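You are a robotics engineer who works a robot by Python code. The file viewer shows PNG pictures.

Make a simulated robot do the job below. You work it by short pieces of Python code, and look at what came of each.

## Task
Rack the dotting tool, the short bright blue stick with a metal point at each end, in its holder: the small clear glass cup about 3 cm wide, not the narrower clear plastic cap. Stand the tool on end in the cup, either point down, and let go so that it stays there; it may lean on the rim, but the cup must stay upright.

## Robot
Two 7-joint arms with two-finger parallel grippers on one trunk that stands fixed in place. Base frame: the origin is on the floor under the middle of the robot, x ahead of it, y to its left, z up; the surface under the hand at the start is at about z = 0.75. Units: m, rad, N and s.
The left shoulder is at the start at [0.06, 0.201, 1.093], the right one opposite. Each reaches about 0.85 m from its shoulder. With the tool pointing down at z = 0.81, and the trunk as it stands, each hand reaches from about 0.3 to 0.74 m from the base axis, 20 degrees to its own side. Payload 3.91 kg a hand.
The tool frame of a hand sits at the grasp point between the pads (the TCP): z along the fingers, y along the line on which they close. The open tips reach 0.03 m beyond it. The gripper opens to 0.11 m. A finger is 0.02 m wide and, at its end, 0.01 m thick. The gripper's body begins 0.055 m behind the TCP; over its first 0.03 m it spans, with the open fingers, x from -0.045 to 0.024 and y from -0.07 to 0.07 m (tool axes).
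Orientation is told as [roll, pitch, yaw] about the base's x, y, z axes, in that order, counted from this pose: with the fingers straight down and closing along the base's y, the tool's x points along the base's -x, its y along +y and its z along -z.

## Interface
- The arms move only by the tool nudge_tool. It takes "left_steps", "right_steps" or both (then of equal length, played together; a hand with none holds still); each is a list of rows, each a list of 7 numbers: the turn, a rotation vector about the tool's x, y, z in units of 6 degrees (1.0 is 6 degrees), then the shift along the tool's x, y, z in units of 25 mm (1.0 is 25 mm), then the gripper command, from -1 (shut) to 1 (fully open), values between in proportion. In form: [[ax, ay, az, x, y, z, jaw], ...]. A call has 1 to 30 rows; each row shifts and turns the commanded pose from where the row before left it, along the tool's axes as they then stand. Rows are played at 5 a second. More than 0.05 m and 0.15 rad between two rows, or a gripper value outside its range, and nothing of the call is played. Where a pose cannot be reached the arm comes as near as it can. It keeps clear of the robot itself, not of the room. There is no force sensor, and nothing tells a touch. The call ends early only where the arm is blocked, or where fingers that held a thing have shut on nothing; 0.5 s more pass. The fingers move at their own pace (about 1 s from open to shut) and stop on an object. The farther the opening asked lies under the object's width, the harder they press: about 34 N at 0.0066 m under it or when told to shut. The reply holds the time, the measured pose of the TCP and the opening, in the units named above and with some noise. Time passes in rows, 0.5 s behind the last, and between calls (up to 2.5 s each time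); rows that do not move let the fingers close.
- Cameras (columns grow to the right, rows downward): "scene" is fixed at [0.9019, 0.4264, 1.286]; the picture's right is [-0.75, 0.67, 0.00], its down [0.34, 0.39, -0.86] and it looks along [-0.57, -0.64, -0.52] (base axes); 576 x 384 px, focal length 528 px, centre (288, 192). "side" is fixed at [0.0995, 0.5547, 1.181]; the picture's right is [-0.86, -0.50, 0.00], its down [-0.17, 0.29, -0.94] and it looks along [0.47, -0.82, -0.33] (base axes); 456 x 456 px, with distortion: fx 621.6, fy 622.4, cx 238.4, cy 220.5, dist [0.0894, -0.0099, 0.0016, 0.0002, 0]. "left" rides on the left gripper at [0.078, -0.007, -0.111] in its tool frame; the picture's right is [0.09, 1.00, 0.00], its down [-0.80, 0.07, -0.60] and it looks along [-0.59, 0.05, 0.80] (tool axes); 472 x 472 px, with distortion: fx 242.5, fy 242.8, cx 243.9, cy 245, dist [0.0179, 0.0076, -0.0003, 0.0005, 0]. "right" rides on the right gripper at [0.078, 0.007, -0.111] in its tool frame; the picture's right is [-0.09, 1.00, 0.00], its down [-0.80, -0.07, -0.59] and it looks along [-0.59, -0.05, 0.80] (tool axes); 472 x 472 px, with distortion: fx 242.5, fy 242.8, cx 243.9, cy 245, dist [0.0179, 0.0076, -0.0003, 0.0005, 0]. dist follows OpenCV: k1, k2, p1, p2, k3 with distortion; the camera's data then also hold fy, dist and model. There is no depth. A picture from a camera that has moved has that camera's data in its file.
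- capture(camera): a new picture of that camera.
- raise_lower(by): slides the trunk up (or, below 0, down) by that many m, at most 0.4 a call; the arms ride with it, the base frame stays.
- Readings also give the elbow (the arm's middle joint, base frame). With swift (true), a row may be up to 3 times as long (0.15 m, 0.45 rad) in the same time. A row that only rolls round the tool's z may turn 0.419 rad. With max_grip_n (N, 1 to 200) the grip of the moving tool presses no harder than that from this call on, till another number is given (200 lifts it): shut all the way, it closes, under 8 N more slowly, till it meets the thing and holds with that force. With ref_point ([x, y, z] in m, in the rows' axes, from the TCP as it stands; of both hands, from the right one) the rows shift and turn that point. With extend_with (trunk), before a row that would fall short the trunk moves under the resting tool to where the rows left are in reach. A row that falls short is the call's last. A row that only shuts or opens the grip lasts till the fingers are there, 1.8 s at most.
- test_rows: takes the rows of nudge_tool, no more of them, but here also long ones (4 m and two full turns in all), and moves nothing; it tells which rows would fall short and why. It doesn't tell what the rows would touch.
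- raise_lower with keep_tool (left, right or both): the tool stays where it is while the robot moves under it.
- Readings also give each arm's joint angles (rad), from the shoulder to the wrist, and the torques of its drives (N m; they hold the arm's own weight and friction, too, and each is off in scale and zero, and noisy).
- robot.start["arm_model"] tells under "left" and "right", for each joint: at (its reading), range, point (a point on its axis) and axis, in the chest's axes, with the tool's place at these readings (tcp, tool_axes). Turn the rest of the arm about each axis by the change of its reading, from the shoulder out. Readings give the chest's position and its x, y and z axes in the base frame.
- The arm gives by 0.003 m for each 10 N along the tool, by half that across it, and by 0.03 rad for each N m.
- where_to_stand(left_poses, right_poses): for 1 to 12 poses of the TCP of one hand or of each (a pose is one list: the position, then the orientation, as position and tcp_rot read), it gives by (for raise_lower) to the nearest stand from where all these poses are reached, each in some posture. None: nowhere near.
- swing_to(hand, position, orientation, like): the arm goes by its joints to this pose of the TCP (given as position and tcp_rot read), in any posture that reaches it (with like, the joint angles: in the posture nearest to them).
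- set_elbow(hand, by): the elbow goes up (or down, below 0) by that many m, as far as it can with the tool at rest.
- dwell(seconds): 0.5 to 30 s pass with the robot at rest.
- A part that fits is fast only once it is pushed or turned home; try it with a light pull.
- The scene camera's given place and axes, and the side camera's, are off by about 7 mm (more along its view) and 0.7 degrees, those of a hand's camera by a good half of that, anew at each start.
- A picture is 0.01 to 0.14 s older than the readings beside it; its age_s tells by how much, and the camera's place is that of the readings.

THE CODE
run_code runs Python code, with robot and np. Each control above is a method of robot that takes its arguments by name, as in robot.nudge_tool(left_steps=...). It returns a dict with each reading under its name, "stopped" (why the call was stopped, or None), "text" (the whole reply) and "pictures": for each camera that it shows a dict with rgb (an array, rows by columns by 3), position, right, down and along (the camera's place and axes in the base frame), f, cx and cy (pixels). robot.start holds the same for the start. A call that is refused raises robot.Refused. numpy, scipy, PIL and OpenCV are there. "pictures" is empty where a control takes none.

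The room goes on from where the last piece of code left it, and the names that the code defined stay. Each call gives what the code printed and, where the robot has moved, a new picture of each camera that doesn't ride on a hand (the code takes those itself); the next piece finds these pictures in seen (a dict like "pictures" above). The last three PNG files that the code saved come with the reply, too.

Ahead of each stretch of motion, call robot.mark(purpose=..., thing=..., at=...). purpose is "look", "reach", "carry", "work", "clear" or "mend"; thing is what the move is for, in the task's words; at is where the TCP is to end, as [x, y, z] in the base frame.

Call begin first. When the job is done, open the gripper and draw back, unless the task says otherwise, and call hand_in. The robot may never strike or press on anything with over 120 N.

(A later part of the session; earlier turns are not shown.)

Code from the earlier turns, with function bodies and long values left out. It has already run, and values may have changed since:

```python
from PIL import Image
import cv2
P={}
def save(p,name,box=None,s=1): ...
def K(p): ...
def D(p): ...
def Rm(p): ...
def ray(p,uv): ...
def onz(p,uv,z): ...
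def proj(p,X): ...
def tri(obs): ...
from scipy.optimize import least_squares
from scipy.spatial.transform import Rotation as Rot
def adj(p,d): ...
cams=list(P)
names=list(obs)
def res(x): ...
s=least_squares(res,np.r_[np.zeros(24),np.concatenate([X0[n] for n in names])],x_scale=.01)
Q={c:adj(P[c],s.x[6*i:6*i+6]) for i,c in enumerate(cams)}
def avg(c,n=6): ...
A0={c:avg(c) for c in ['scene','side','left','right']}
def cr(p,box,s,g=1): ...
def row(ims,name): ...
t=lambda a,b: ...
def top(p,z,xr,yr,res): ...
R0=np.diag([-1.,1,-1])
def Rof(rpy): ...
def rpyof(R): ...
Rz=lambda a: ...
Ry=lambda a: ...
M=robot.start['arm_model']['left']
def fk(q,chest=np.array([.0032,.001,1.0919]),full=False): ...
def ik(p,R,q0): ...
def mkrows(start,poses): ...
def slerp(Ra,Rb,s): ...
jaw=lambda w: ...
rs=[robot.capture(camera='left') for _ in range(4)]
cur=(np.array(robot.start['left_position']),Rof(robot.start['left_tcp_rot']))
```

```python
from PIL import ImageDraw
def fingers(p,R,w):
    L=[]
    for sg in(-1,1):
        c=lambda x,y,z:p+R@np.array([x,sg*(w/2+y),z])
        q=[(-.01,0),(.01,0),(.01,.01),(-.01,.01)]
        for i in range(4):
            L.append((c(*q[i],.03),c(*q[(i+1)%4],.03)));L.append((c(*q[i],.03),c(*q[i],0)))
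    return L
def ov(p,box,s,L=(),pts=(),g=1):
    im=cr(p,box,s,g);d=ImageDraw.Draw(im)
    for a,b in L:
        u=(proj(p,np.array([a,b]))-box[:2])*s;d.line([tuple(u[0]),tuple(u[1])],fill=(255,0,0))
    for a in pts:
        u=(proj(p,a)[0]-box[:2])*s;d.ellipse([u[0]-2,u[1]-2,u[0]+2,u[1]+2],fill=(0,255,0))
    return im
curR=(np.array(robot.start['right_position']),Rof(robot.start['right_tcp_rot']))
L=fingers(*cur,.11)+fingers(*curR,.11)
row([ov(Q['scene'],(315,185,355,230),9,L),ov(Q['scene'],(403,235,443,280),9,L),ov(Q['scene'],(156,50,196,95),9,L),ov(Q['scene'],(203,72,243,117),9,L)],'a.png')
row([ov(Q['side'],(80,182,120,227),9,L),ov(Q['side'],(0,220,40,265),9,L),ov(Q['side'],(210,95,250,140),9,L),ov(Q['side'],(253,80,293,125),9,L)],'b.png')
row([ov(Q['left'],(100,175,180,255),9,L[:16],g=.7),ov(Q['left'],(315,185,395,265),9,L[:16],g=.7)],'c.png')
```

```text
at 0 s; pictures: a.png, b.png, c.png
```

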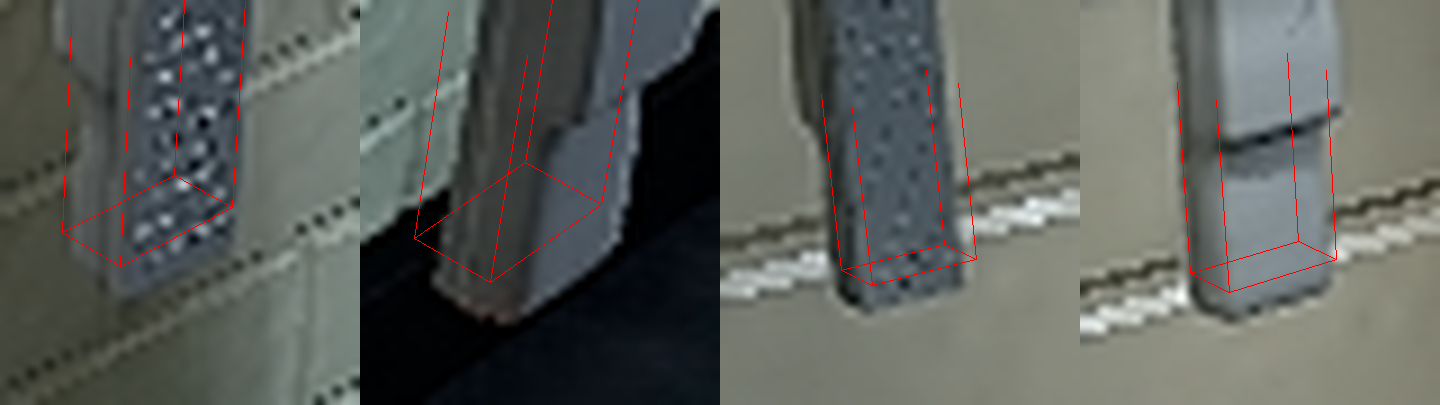

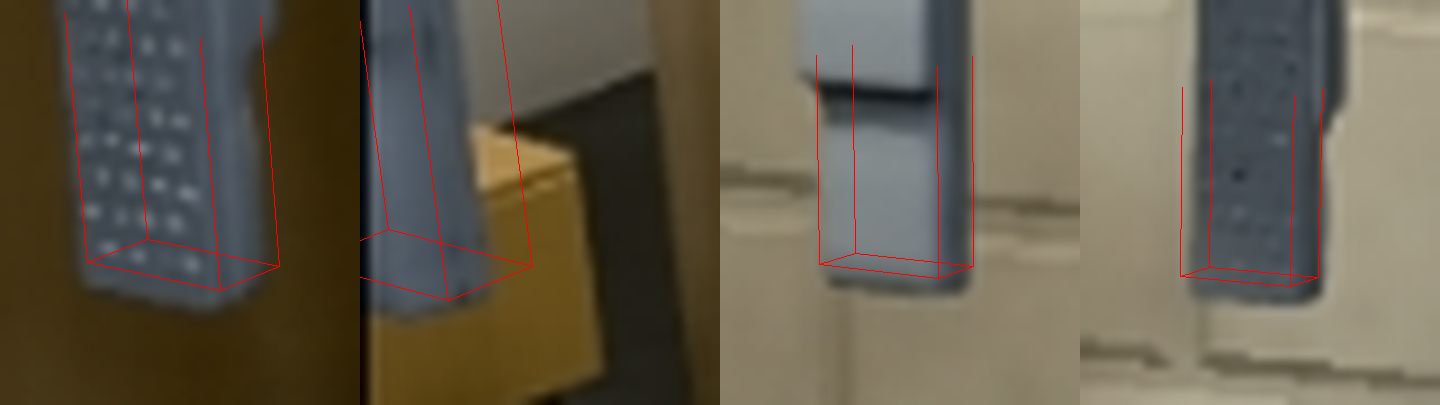

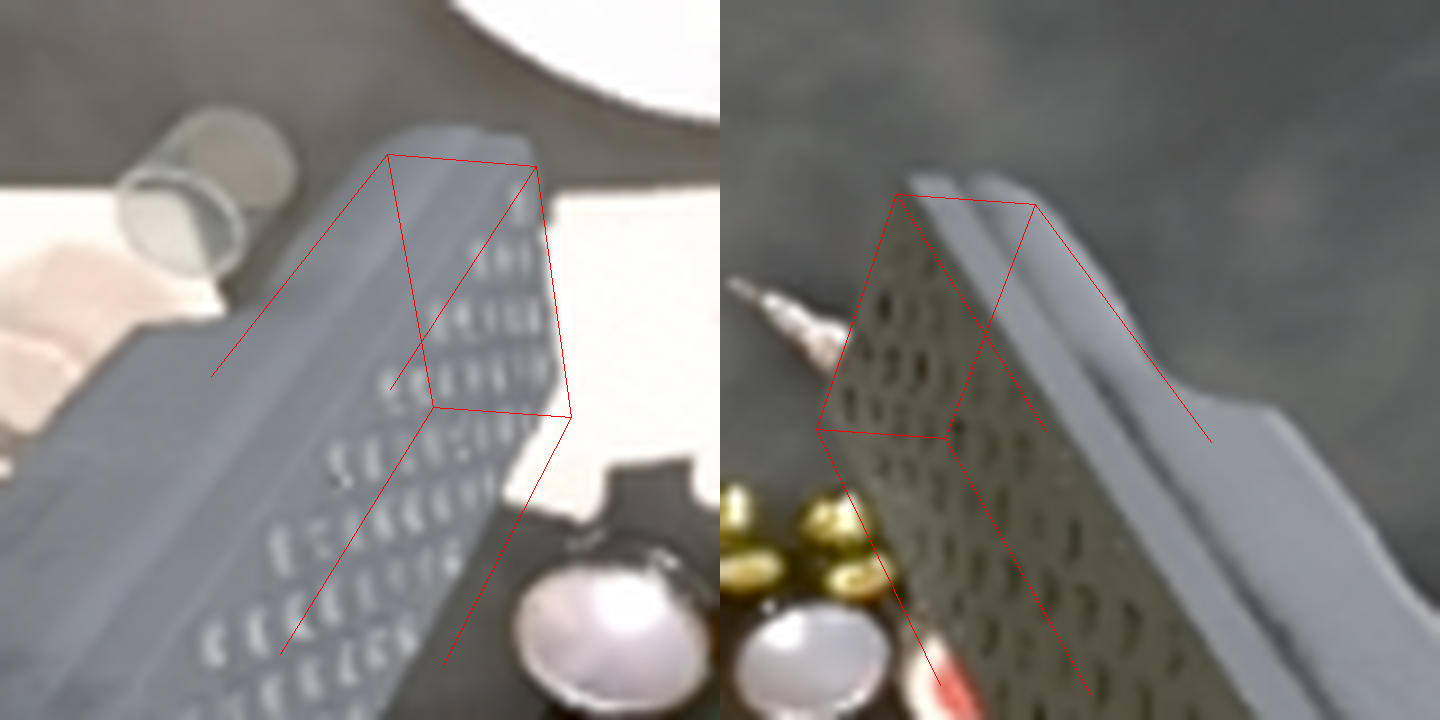

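```python
fl=lambda x,y:cur[0]+cur[1]@[x,y,.03]
fr=lambda x,y:curR[0]+curR[1]@[x,y,.03]
U=lambda b,u,v:np.array([b[0]+u/9,b[1]+v/9])
known=[('scene',fl(-.01,-.055),U((315,185),125,302)),('scene',fl(.01,-.055),U((315,185),238,246)),
('scene',fl(-.01,.065),U((403,235),148,330)),('scene',fl(-.01,.055),U((403,235),71,287)),('scene',fl(.01,.065),U((403,235),260,250)),
('scene',fr(-.01,-.055),U((156,50),143,316)),('scene',fr(.01,-.055),U((156,50),246,289)),
('scene',fr(-.01,.065),U((203,72),146,325)),('scene',fr(.01,.065),U((203,72),252,293)),('scene',fr(-.01,.055),U((203,72),109,305)),
('side',fl(.01,-.055),U((80,182),215,314)),('side',fl(-.01,-.055),U((80,182),82,286)),
('side',fl(.01,.055),U((0,220),137,291)),('side',fl(.01,.065),U((0,220),52,324)),
('side',fr(-.01,.065),U((210,95),103,287)),('side',fr(.01,.055),U((210,95),253,288)),
('side',fr(-.01,-.055),U((253,80),110,297)),('side',fr(.01,-.065),U((253,80),246,298)),
('left',fl(.01,-.055),U((100,175),528,137)),('left',fl(-.01,-.055),U((100,175),561,378)),
('left',fl(.01,.055),U((315,185),185,172)),('left',fl(-.01,.055),U((315,185),106,405))]
def res2(x):
    Qq={c:adj(P[c],x[6*i:6*i+6]) for i,c in enumerate(cams)}
    return np.r_[res(x),np.concatenate([(proj(Qq[c],X)[0]-uv)/.8 for c,X,uv in known])]
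s2=least_squares(res2,s.x,x_scale=.01)
print(s2.cost,s2.x[:24].reshape(4,6));print(np.round(s2.fun[-2*len(known):]*.8,1))
Q={c:adj(A0[c],s2.x[6*i:6*i+6]) for i,c in enumerate(cams)}
XX={n:s2.x[24+3*j:27+3*j] for j,n in enumerate(names)}
for n in names: print(n,XX[n])
```

```text
35.283671453149374 [[ 0.001  -0.0023  0.0053  0.0019  0.0035 -0.0018]
 [ 0.0063 -0.0091 -0.0105 -0.0007 -0.0028  0.0014]
 [ 0.0038  0.0011 -0.0001 -0.0117  0.0025 -0.0066]
 [-0.0028  0.0018  0.004   0.0014 -0.0011  0.0063]]
[ 0.2  0.4  0.1 -0.1 -0.3 -0.2 -0.3 -0.4 -0.4 -0.1  0.2 -0.4  0.3 -0.5
 -0.1 -0.4  0.1 -0.5 -0.3 -0.2 -0.7  0.  -0.8  0.1  0.8  0.2  0.7  0.4
 -0.  -0.2  0.6 -0.2 -0.2  0.1  0.2  0.   0.8 -0.4  1.   1.  -0.3 -0.4
 -0.5  0.3]
bn [ 0.4352 -0.0058  0.754 ]
bf [ 0.5157 -0.0088  0.7548]
tn [ 0.4175 -0.0057  0.7531]
tf [ 0.5331 -0.0098  0.7542]
red [0.5316 0.0257 0.7578]
peach [0.4753 0.0058 0.7549]
brush [0.4231 0.0126 0.755 ]
cup [ 0.6708 -0.0624  0.7823]
cap [ 0.6359 -0.0307  0.7768]
nail [ 0.6121 -0.0855  0.7502]
boxb [ 0.5605 -0.0265  0.7507]
wb [ 0.6263 -0.1183  0.7546]
blob [0.595  0.0595 0.7594]
speck [ 0.5845 -0.048   0.7495]
pad1 [ 0.6488 -0.0904  0.7494]
pad2 [ 0.6962 -0.086   0.7505]
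pad3 [ 0.6911 -0.0387  0.7504]
at 0 s; pictures: none, as the robot has not moved
```

```python
TH=20
Rg=Rz(-2)@Ry(-TH)@R0
pg=np.array([.441,-.006,.7508])-Rg@[.01,0,.03]
def go(poses,**kw):
    global cur,last
    r=robot.nudge_tool(left_steps=mkrows(cur,poses),**kw)
    cur=(np.array(poses[-1][0]),poses[-1][1]);last=r
    print('stopped',r['stopped'],'t',r['time'],'pos',r['left_position'],'err',np.array(r['left_position'])-cur[0],'roterr',np.degrees(Rot.from_matrix(Rof(r['left_tcp_rot'])@cur[1].T).as_rotvec()),'w',r['left_gripper_width'])
    print(r['left_joint angles'],r['left_joint torques'],r['left_elbow'],r['chest position'])
    return r
ease=lambda s:s*s*(3-2*s)
def bez(ps,s):
    ps=[np.array(p,float) for p in ps]
    while len(ps)>1: ps=[a+(b-a)*s for a,b in zip(ps,ps[1:])]
    return ps[0]
pre=pg+[0,0,.025]
N=15;p0,Ra=cur
poses=[(bez([p0,pre+[0,0,.08],pre],ease(i/N)),slerp(Ra,Rg,ease(i/N)),jaw(.11+(.028-.11)*min(1,i/(N-4)))) for i in range(1,N+1)]
print(robot.test_rows(left_steps=mkrows(cur,poses))['text'])
robot.mark(purpose='reach',thing='dotting tool',at=[float(v) for v in pg])
r=go(poses);print(r['text'])
# hand camera correction in its own frame
Rc0=Rm(A0['left']);dl=s2.x[12:18];dl_c=np.r_[Rc0@dl[:3],Rc0@dl[3:]]
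def look(n=3):
    V={}
    for i,c in enumerate(cams[:3]):
        a=avg(c,n)
        V[c]=adj(a,s2.x[6*i:6*i+6]) if i<2 else adj(a,np.r_[Rm(a).T@dl_c[:3],Rm(a).T@dl_c[3:]])
        V[c]['raw']=a
    return V
V1=look()
me=(np.array(r['left_position']),Rof(r['left_tcp_rot']))
L=fingers(*me,r['left_gripper_width']);pts=[XX[k] for k in('bn','bf','tn','tf','peach','brush','red')]
ov(V1['left'],(130,90,380,300),5,L,pts).save('a.png')
row([ov(V1['scene'],(275,215,365,315),8,L,pts),ov(V1['side'],(170,300,270,400),8,L,pts)],'b.png')
```

```text
every row is in reach
stopped None t 4.1 pos [0.4385, -0.0061, 0.807] err [-0.0016 -0.0001 -0.0004] roterr [-0.2171 -0.0457 -0.1984] w 0.028
[-0.899, 1.199, -0.497, 1.899, -0.579, 0.028, 1.199] [-4.12, -9.63, 0.37, -2.01, -0.12, -0.17, -0.03] [0.2574, 0.0144, 1.2934] [0.0023, -0.0024, 1.0936]
time: 4.1
left_position: [0.4385, -0.0061, 0.807]
left_tcp_rot: [-0.004, -0.35, -0.037]
left_gripper_width: 0.028
left_joint angles: [-0.899, 1.199, -0.497, 1.899, -0.579, 0.028, 1.199]
left_joint torques: [-4.12, -9.63, 0.37, -2.01, -0.12, -0.17, -0.03]
left_elbow: [0.2574, 0.0144, 1.2934]
right_position: [0.5166, -0.1986, 1.0507]
right_tcp_rot: [0.0, 0.002, 0.0]
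right_gripper_width: 0.1098
right_joint angles: [-0.363, 0.574, -0.349, 1.464, -0.176, 1.159, 0.136]
right_joint torques: [-4.96, -11.55, 0.76, -6.31, 0.15, -0.07, -0.13]
right_elbow: [0.2333, -0.2404, 1.3813]
left joints allow a turn about the tool's z of: [4.887, -3.665]
trunk travel left (down, up): [-0.537, 0.053]
chest position: [0.0023, -0.0024, 1.0936]
chest axes: [[1.0, 0.0, -0.0021], [0.0, 1.0, 0.0008], [0.0021, -0.0008, 1.0]]
at 4 s; pictures: scene, side, a.png, b.png
```

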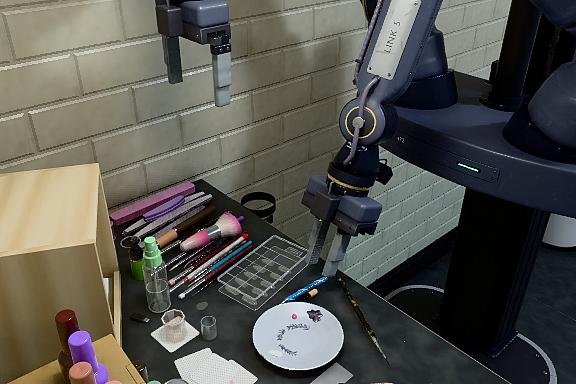

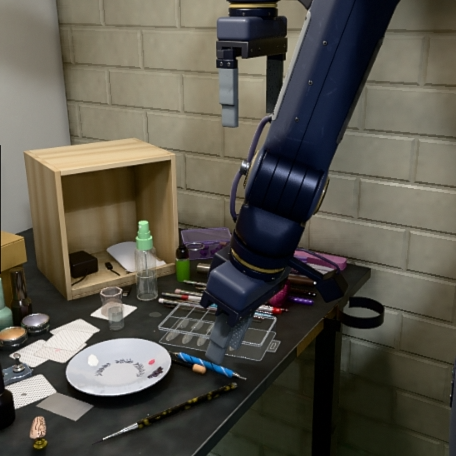

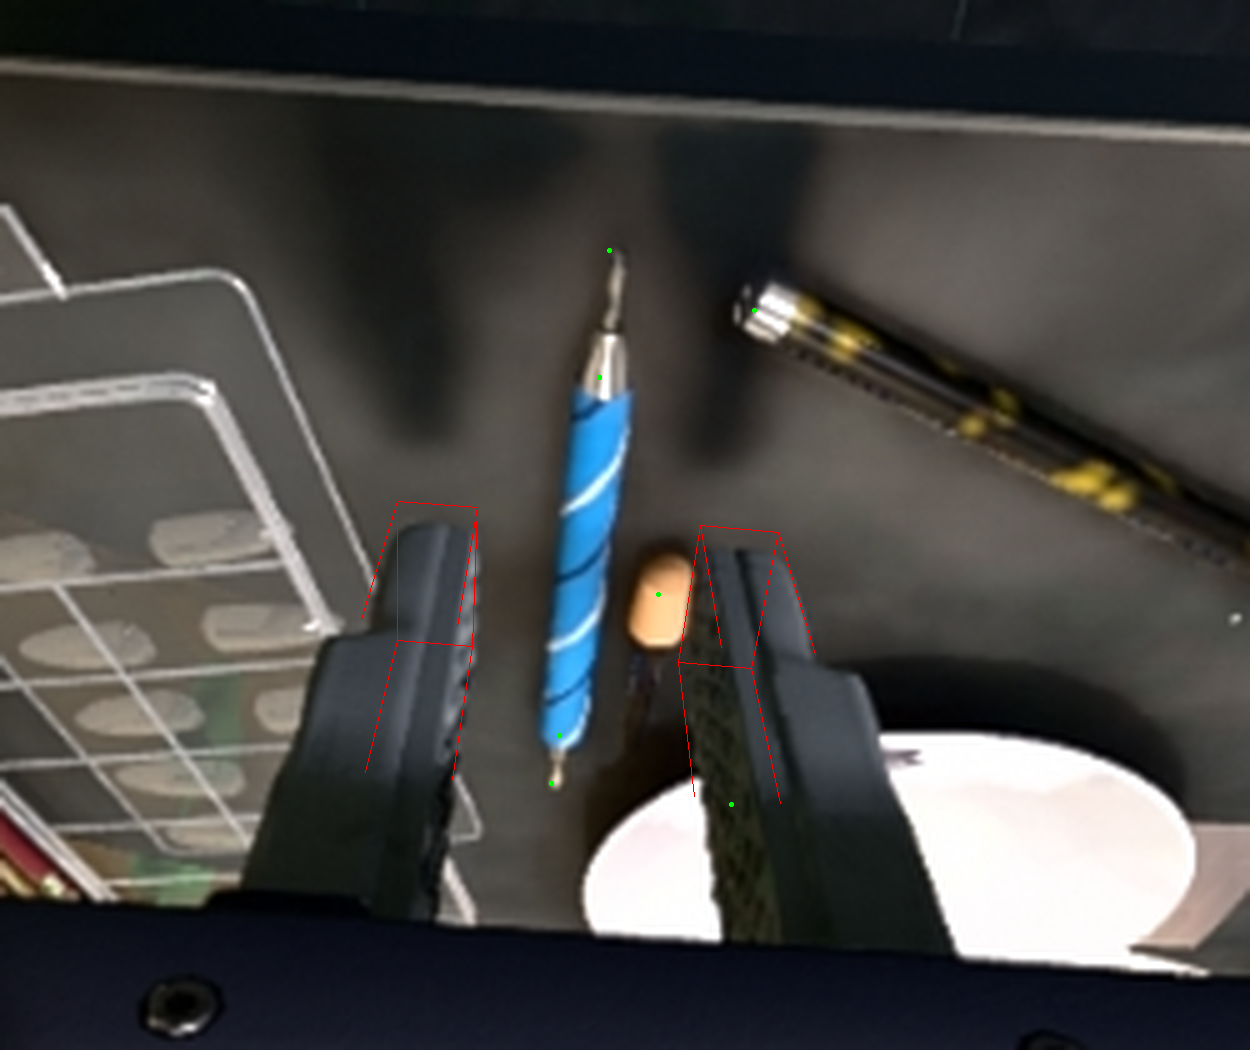

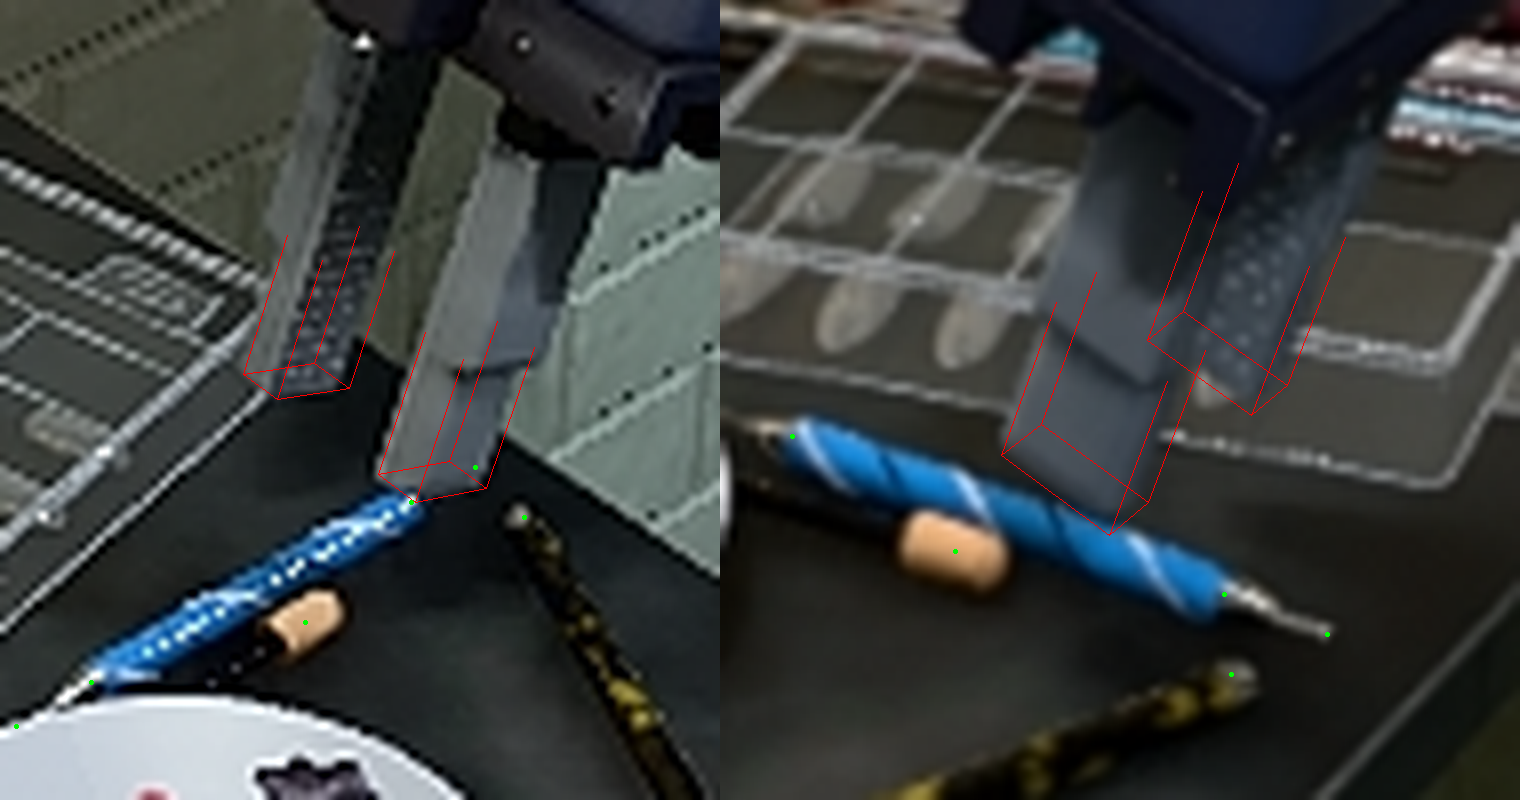

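```python
pg=np.array([.441,-.0056,.7504])-Rg@[.01,0,.03]
robot.mark(purpose='reach',thing='dotting tool',at=[float(v) for v in pg])
p0=cur[0];N=5
poses=[(p0+(pg-p0)*ease(i/N),Rg,jaw(.028)) for i in range(1,N+1)]+[(pg,Rg,-1)]
r=go(poses,max_grip_n=12)
V2=look()
me=(np.array(r['left_position']),Rof(r['left_tcp_rot']));me2=me
L=fingers(*me,r['left_gripper_width'])
ov(V2['left'],(170,140,330,300),6,L,pts,g=.7).save('a.png')
row([ov(V2['scene'],(275,225,365,325),8,L,pts),ov(V2['side'],(170,310,270,410),8,L,pts)],'b.png')
```

```text
stopped None t 7.3 pos [0.4392, -0.005, 0.7826] err [-0.0009  0.0006  0.0006] roterr [-0.2212 -0.1603 -0.1986] w 0.0061
[-0.902, 1.285, -0.518, 1.876, -0.553, -0.031, 1.21] [-3.29, -10.09, 0.2, -2.07, -0.16, -0.07, -0.09] [0.2588, -0.0027, 1.2702] [0.0023, -0.0025, 1.0936]
at 7 s; pictures: scene, side, a.png, b.png
```

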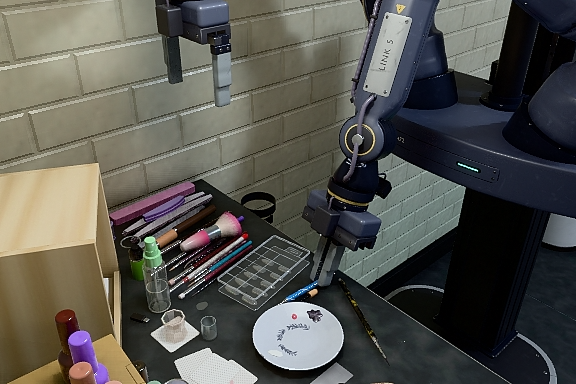

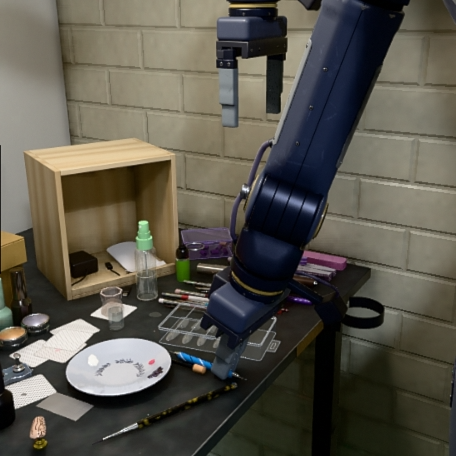

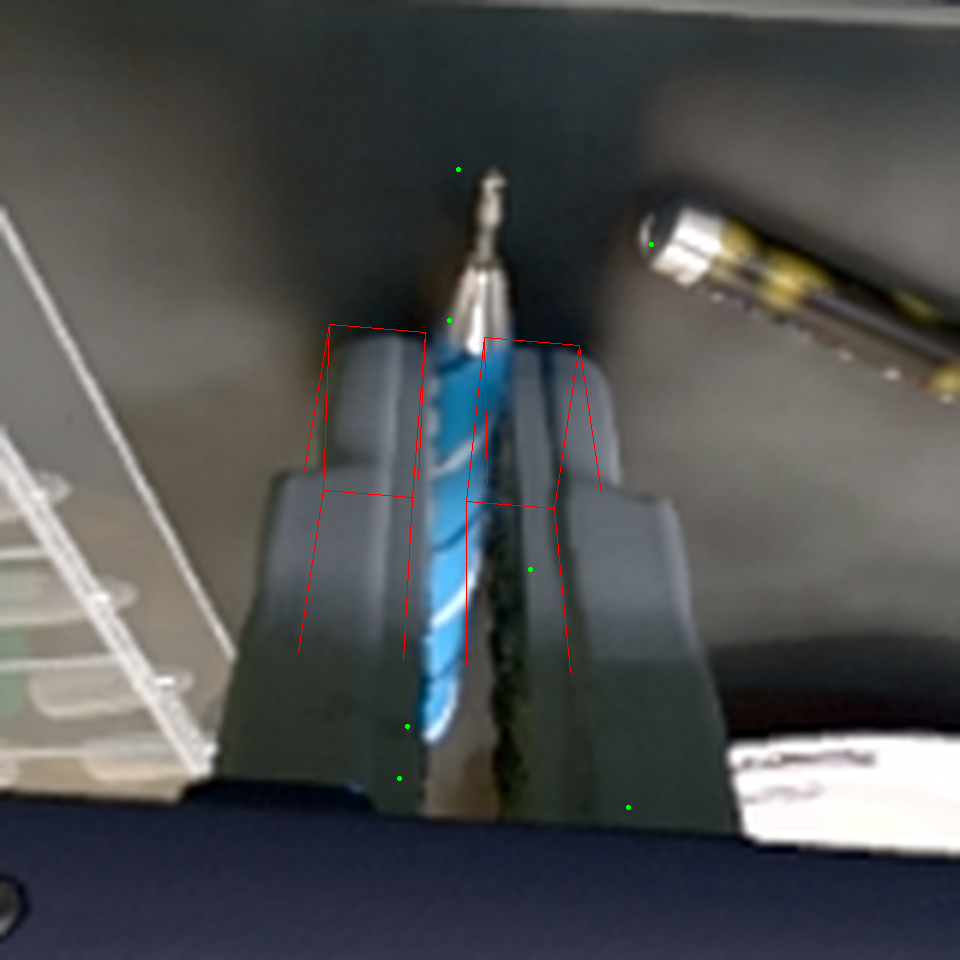

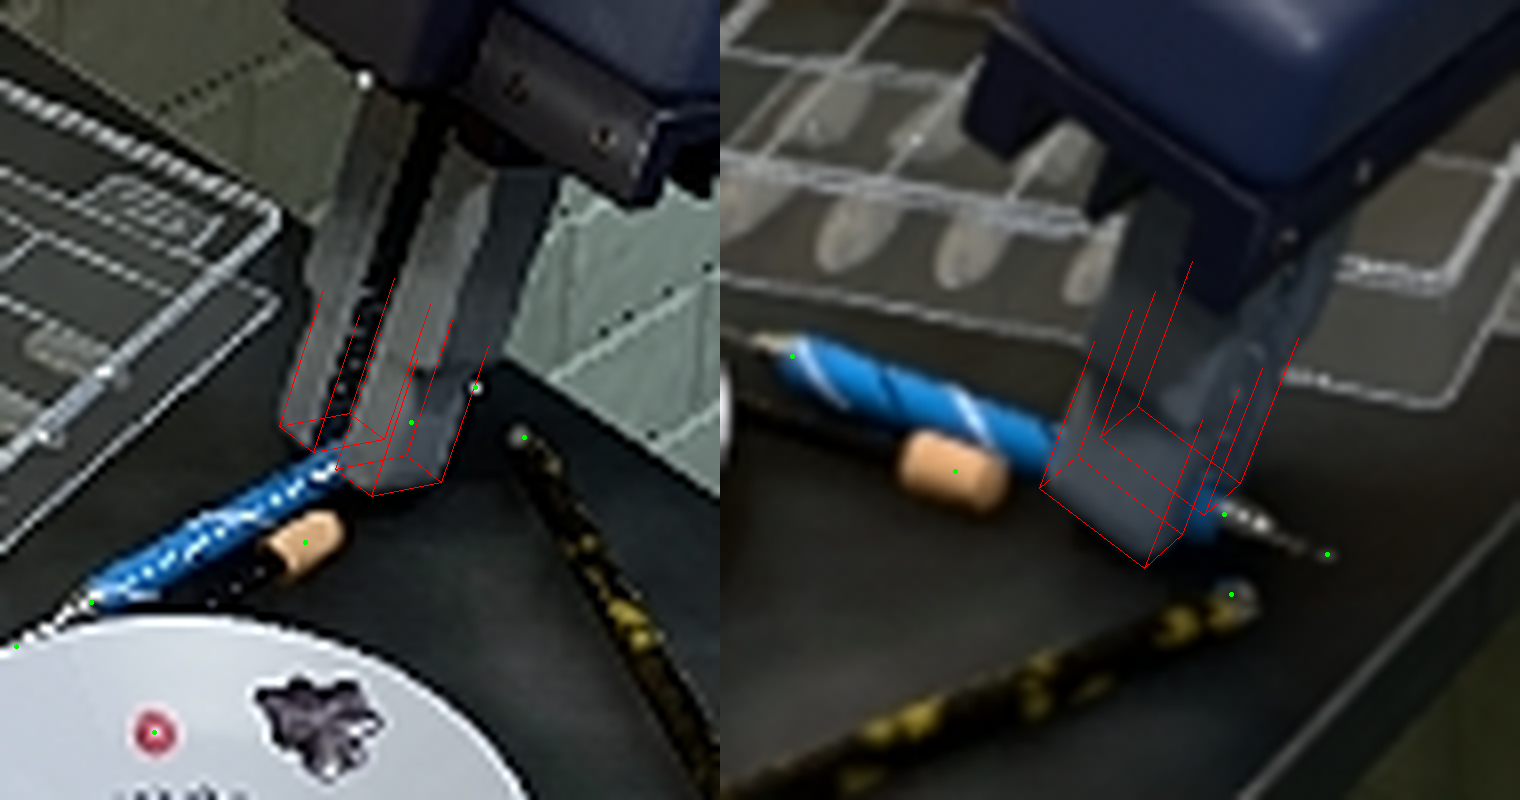

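```python
Th=me2[1].T@(XX['tf']-me2[0]);Nh=me2[1].T@(XX['tn']+[0,0,.0012]-me2[0]);print(Th,Nh)
Th[1]=Nh[1]=.001
CUP=XX['cup'].copy();PSI=-40
Rlean=lambda ph,psi=PSI:Rz(180+psi)@Ry(90-ph)@Ry(-TH)@R0
u=Rz(PSI)@[1,0,0]
Rv=Rlean(12);pv=CUP+[0,0,.016]+u*.005-Rv@Th
print(pv)
def boxd(p,lo,hi): return np.linalg.norm(np.maximum(0,np.maximum(np.array(lo)-p,p-np.array(hi))))
def clear(p,R):
    S=[(p+R@[.085,-.007,-.122],.032)]+[(p+R@[x,y,z],.003) for x in(-.026,.026) for y in(-.07,-.035,0,.035,.07) for z in(-.055,-.1)]+[(p+R@[-.045,0,-.055],.015),(p+R@[0,0,-.2],.055)]+[(p+R@(Nh+(Th-Nh)*k),.005) for k in(0,.3,.6,1)]+[(p+R@[0,0,z],.022) for z in(.02,-.01,-.04)]
    rh=min(min(boxd(c,(.505,-.27,1.02),(.53,-.128,1.11)),boxd(c,(.49,-.27,1.1),(.565,-.128,1.3)))-r_ for c,r_ in S)
    bt=min(boxd(c,(.643,-.142,.75),(.674,-.11,.873))-r_ for c,r_ in S)
    return round(rh,3),round(bt,3),round(min(c[2]-r_ for c,r_ in S),3)
lift=pg+[0,0,.045]
N=28;carry=[]
for i in range(1,N+1):
    t_=i/N;e=.5*ease(t_)+.5*t_ if t_<.5 else None
    e=ease(t_)
    carry.append((bez([lift,lift+[.03,.05,.05],pv+[-.06,.08,.03],pv],e),slerp(Rg,Rv,e),-1))
q=np.array(r['left_joint angles'])
for p,R,j in carry[::2]+carry[-1:]:
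    q,e=ik(p,R,q);print(p,p+R@Th,clear(p,R),np.round(q,2))
rows=np.array(mkrows((lift,Rg),carry));print(np.linalg.norm(rows[:,:3],axis=1).max()*np.radians(6))
print(robot.test_rows(left_steps=mkrows(cur,[(lift,Rg,-1)]+carry))['text'])
```

```text
[-0.0784 -0.0011  0.0591] [ 0.0301 -0.0014  0.0191]
[ 0.6688 -0.0594  0.8962]
[ 0.4405 -0.005   0.8276] [ 0.5343 -0.0068  0.7987] (np.float64(0.126), np.float64(0.145), np.float64(0.787)) [-0.88  1.13 -0.47  1.9  -0.57  0.09  1.17]
[ 0.4433 -0.001   0.8318] [0.5367 0.0012 0.8013] (np.float64(0.12), np.float64(0.149), np.float64(0.791)) [-0.83  1.1  -0.43  1.9  -0.56  0.1   1.17]
[0.4499 0.0055 0.8396] [0.5416 0.0147 0.8056] (np.float64(0.113), np.float64(0.156), np.float64(0.799)) [-0.73  1.04 -0.37  1.9  -0.53  0.11  1.18]
[0.4614 0.0125 0.8501] [0.5495 0.0304 0.8106] (np.float64(0.113), np.float64(0.164), np.float64(0.806)) [-0.58  0.97 -0.27  1.89 -0.47  0.14  1.18]
[0.4787 0.0181 0.8623] [0.5605 0.0448 0.8151] (np.float64(0.113), np.float64(0.168), np.float64(0.81)) [-0.41  0.92 -0.14  1.85 -0.39  0.17  1.19]
[0.5015 0.0205 0.8748] [0.5742 0.0543 0.8182] (np.float64(0.118), np.float64(0.162), np.float64(0.813)) [-0.25  0.89 -0.    1.8  -0.29  0.2   1.22]
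[0.5286 0.0188 0.8865] [0.5899 0.0563 0.8195] (np.float64(0.108), np.float64(0.14), np.float64(0.815)) [-0.11  0.9   0.12  1.73 -0.18  0.22  1.27]
[0.558  0.0126 0.896 ] [0.6065 0.0495 0.819 ] (np.float64(0.097), np.float64(0.115), np.float64(0.814)) [-0.01  0.94  0.21  1.66 -0.06  0.2   1.35]
[0.5872 0.0022 0.9023] [0.6232 0.0344 0.8168] (np.float64(0.096), np.float64(0.091), np.float64(0.812)) [0.05 0.99 0.29 1.58 0.05 0.16 1.45]
[ 0.6137 -0.0112  0.9051] [0.6387 0.013  0.8133] (np.float64(0.099), np.float64(0.069), np.float64(0.808)) [0.07 1.05 0.34 1.52 0.15 0.09 1.55]
[ 0.6356 -0.0261  0.9047] [ 0.6522 -0.0114  0.8091] (np.float64(0.105), np.float64(0.053), np.float64(0.804)) [0.08 1.12 0.39 1.47 0.24 0.   1.64]
[ 0.6521 -0.0404  0.9021] [ 0.6629 -0.0348  0.8047] (np.float64(0.098), np.float64(0.039), np.float64(0.8)) [ 0.08  1.18  0.44  1.42  0.31 -0.09  1.71]
[ 0.6628 -0.0519  0.8988] [ 0.6704 -0.0536  0.8009] (np.float64(0.088), np.float64(0.027), np.float64(0.796)) [ 0.08  1.23  0.48  1.38  0.36 -0.16  1.77]
[ 0.6681 -0.0585  0.8965] [ 0.6742 -0.0642  0.7986] (np.float64(0.085), np.float64(0.021), np.float64(0.794)) [ 0.08  1.26  0.5   1.36  0.38 -0.2   1.79]
[ 0.6688 -0.0594  0.8962] [ 0.6747 -0.0656  0.7983] (np.float64(0.084), np.float64(0.02), np.float64(0.793)) [ 0.08  1.27  0.51  1.36  0.38 -0.2   1.8 ]
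0.1406534566367672
every row is in reach
at 7 s; pictures: scene, side
```

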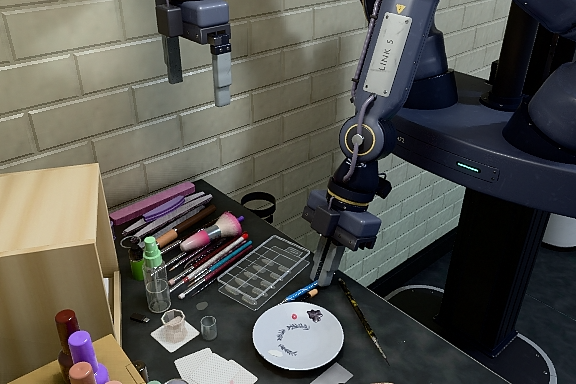

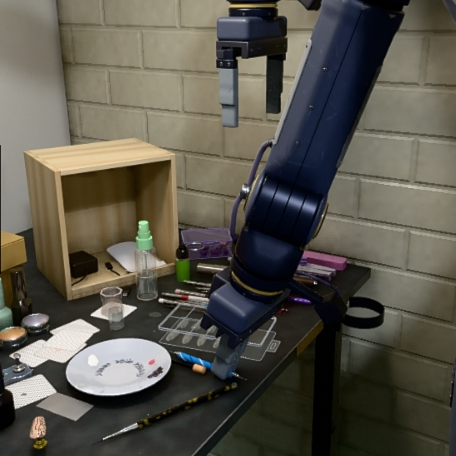

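```python
robot.mark(purpose='carry',thing='dotting tool',at=[float(v) for v in pv])
poses=[(pg+[0,0,h],Rg,-1) for h in(.004,.014,.028,.04)]+carry[1:22]
r=go(poses)
V3=look(5)
me=(np.array(r['left_position']),Rof(r['left_tcp_rot']));me3=me
L=fingers(*me,.009);pts=[me[0]+me[1]@Th,me[0]+me[1]@Nh,CUP]
ov(V3['left'],(110,130,350,300),5,[],pts,g=.8).save('a.png')
row([ov(V3['scene'],(150,230,250,355),7,L,pts),ov(V3['side'],(50,180,150,335),6,L,pts)],'b.png')
```

```text
stopped None t 12.8 pos [0.642, -0.0325, 0.9041] err [-0.0025  0.0009  0.0005] roterr [-0.1048 -0.0024  0.0897] w 0.006
[0.094, 1.141, 0.428, 1.461, 0.255, -0.054, 1.7] [-5.31, -11.94, 6.06, -2.45, -0.23, -0.31, -0.05] [0.3668, 0.2795, 1.2155] [0.0021, 0.0002, 1.0933]
at 13 s; pictures: scene, side, a.png, b.png
```

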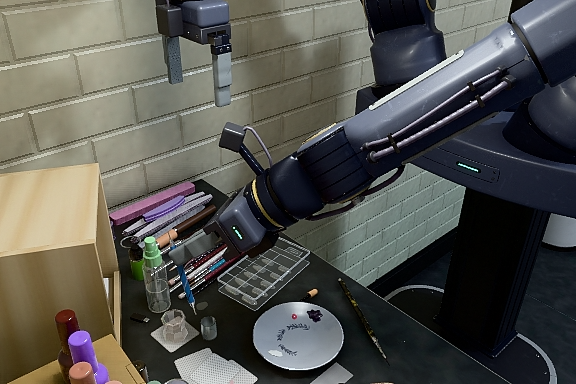

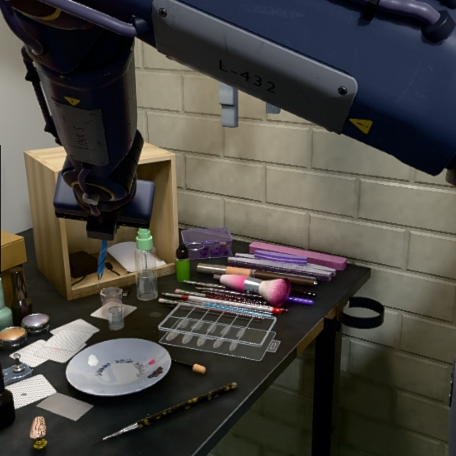

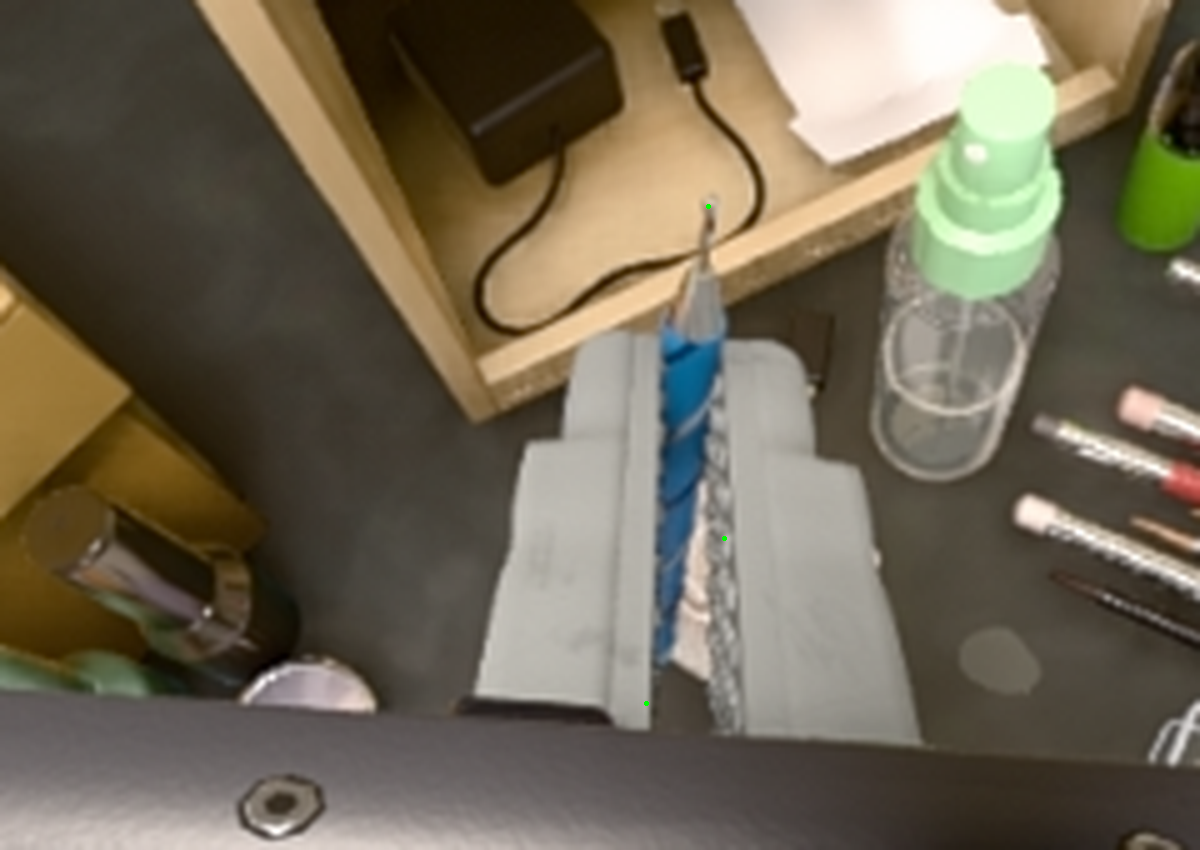

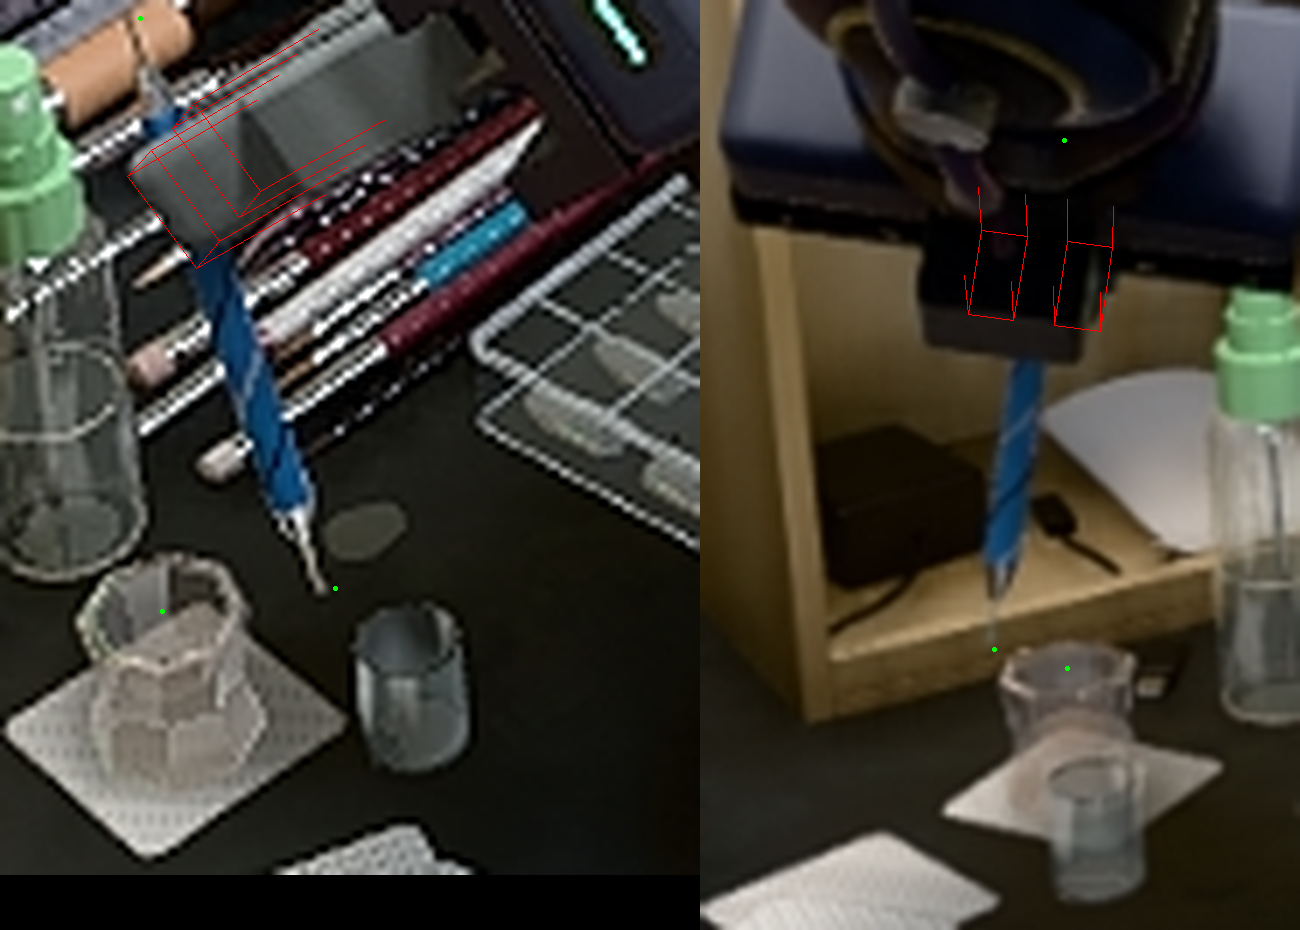

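```python
T,e=tri([(V3['scene'],np.array([150+322/7,230+594/7])),(V3['side'],np.array([50+(991-700)/6,180+646/6]))])
B,e2=tri([(V3['scene'],np.array([150+294/7,230+511/7])),(V3['side'],np.array([50+(1001-700)/6,180+567/6]))])
print(T,e,me3[1].T@(T-me3[0]),Th);print(B,e2,me3[1].T@(B-me3[0]))
W=look(10)
def octa(c,r,z,a0=np.radians(13)):
    ps=[np.array([c[0]+r*np.cos(a0+k*np.pi/4),c[1]+r*np.sin(a0+k*np.pi/4),z]) for k in range(9)]
    return list(zip(ps,ps[1:]))
Lc=octa(CUP,.016,.7823)+octa(CUP,.016,.7508)+octa(CUP,.013,.766)
row([cr(W['scene'],(156,304,194,348),19,.8),cr(W['side'],(92,282,130,326),19,.7)],'a.png')
row([ov(W['scene'],(156,304,194,348),19,Lc,g=.8),ov(W['side'],(92,282,130,326),19,Lc,g=.7)],'b.png')
row([cr(Q['left'],(85,192,125,232),18,1.5),ov(Q['left'],(85,192,125,232),18,Lc,g=1.5)],'c.png')
```

```text
[ 0.6577 -0.024   0.8069] [array([-0.1, -0.2]), array([-0.1,  0.2])] [-0.0775  0.      0.0614] [-0.0784  0.001   0.0591]
[ 0.6583 -0.0296  0.8238] [array([-0.1, -0.3]), array([-0.1,  0.3])] [-0.0608 -0.0003  0.0549]
at 13 s; pictures: a.png, b.png, c.png
```

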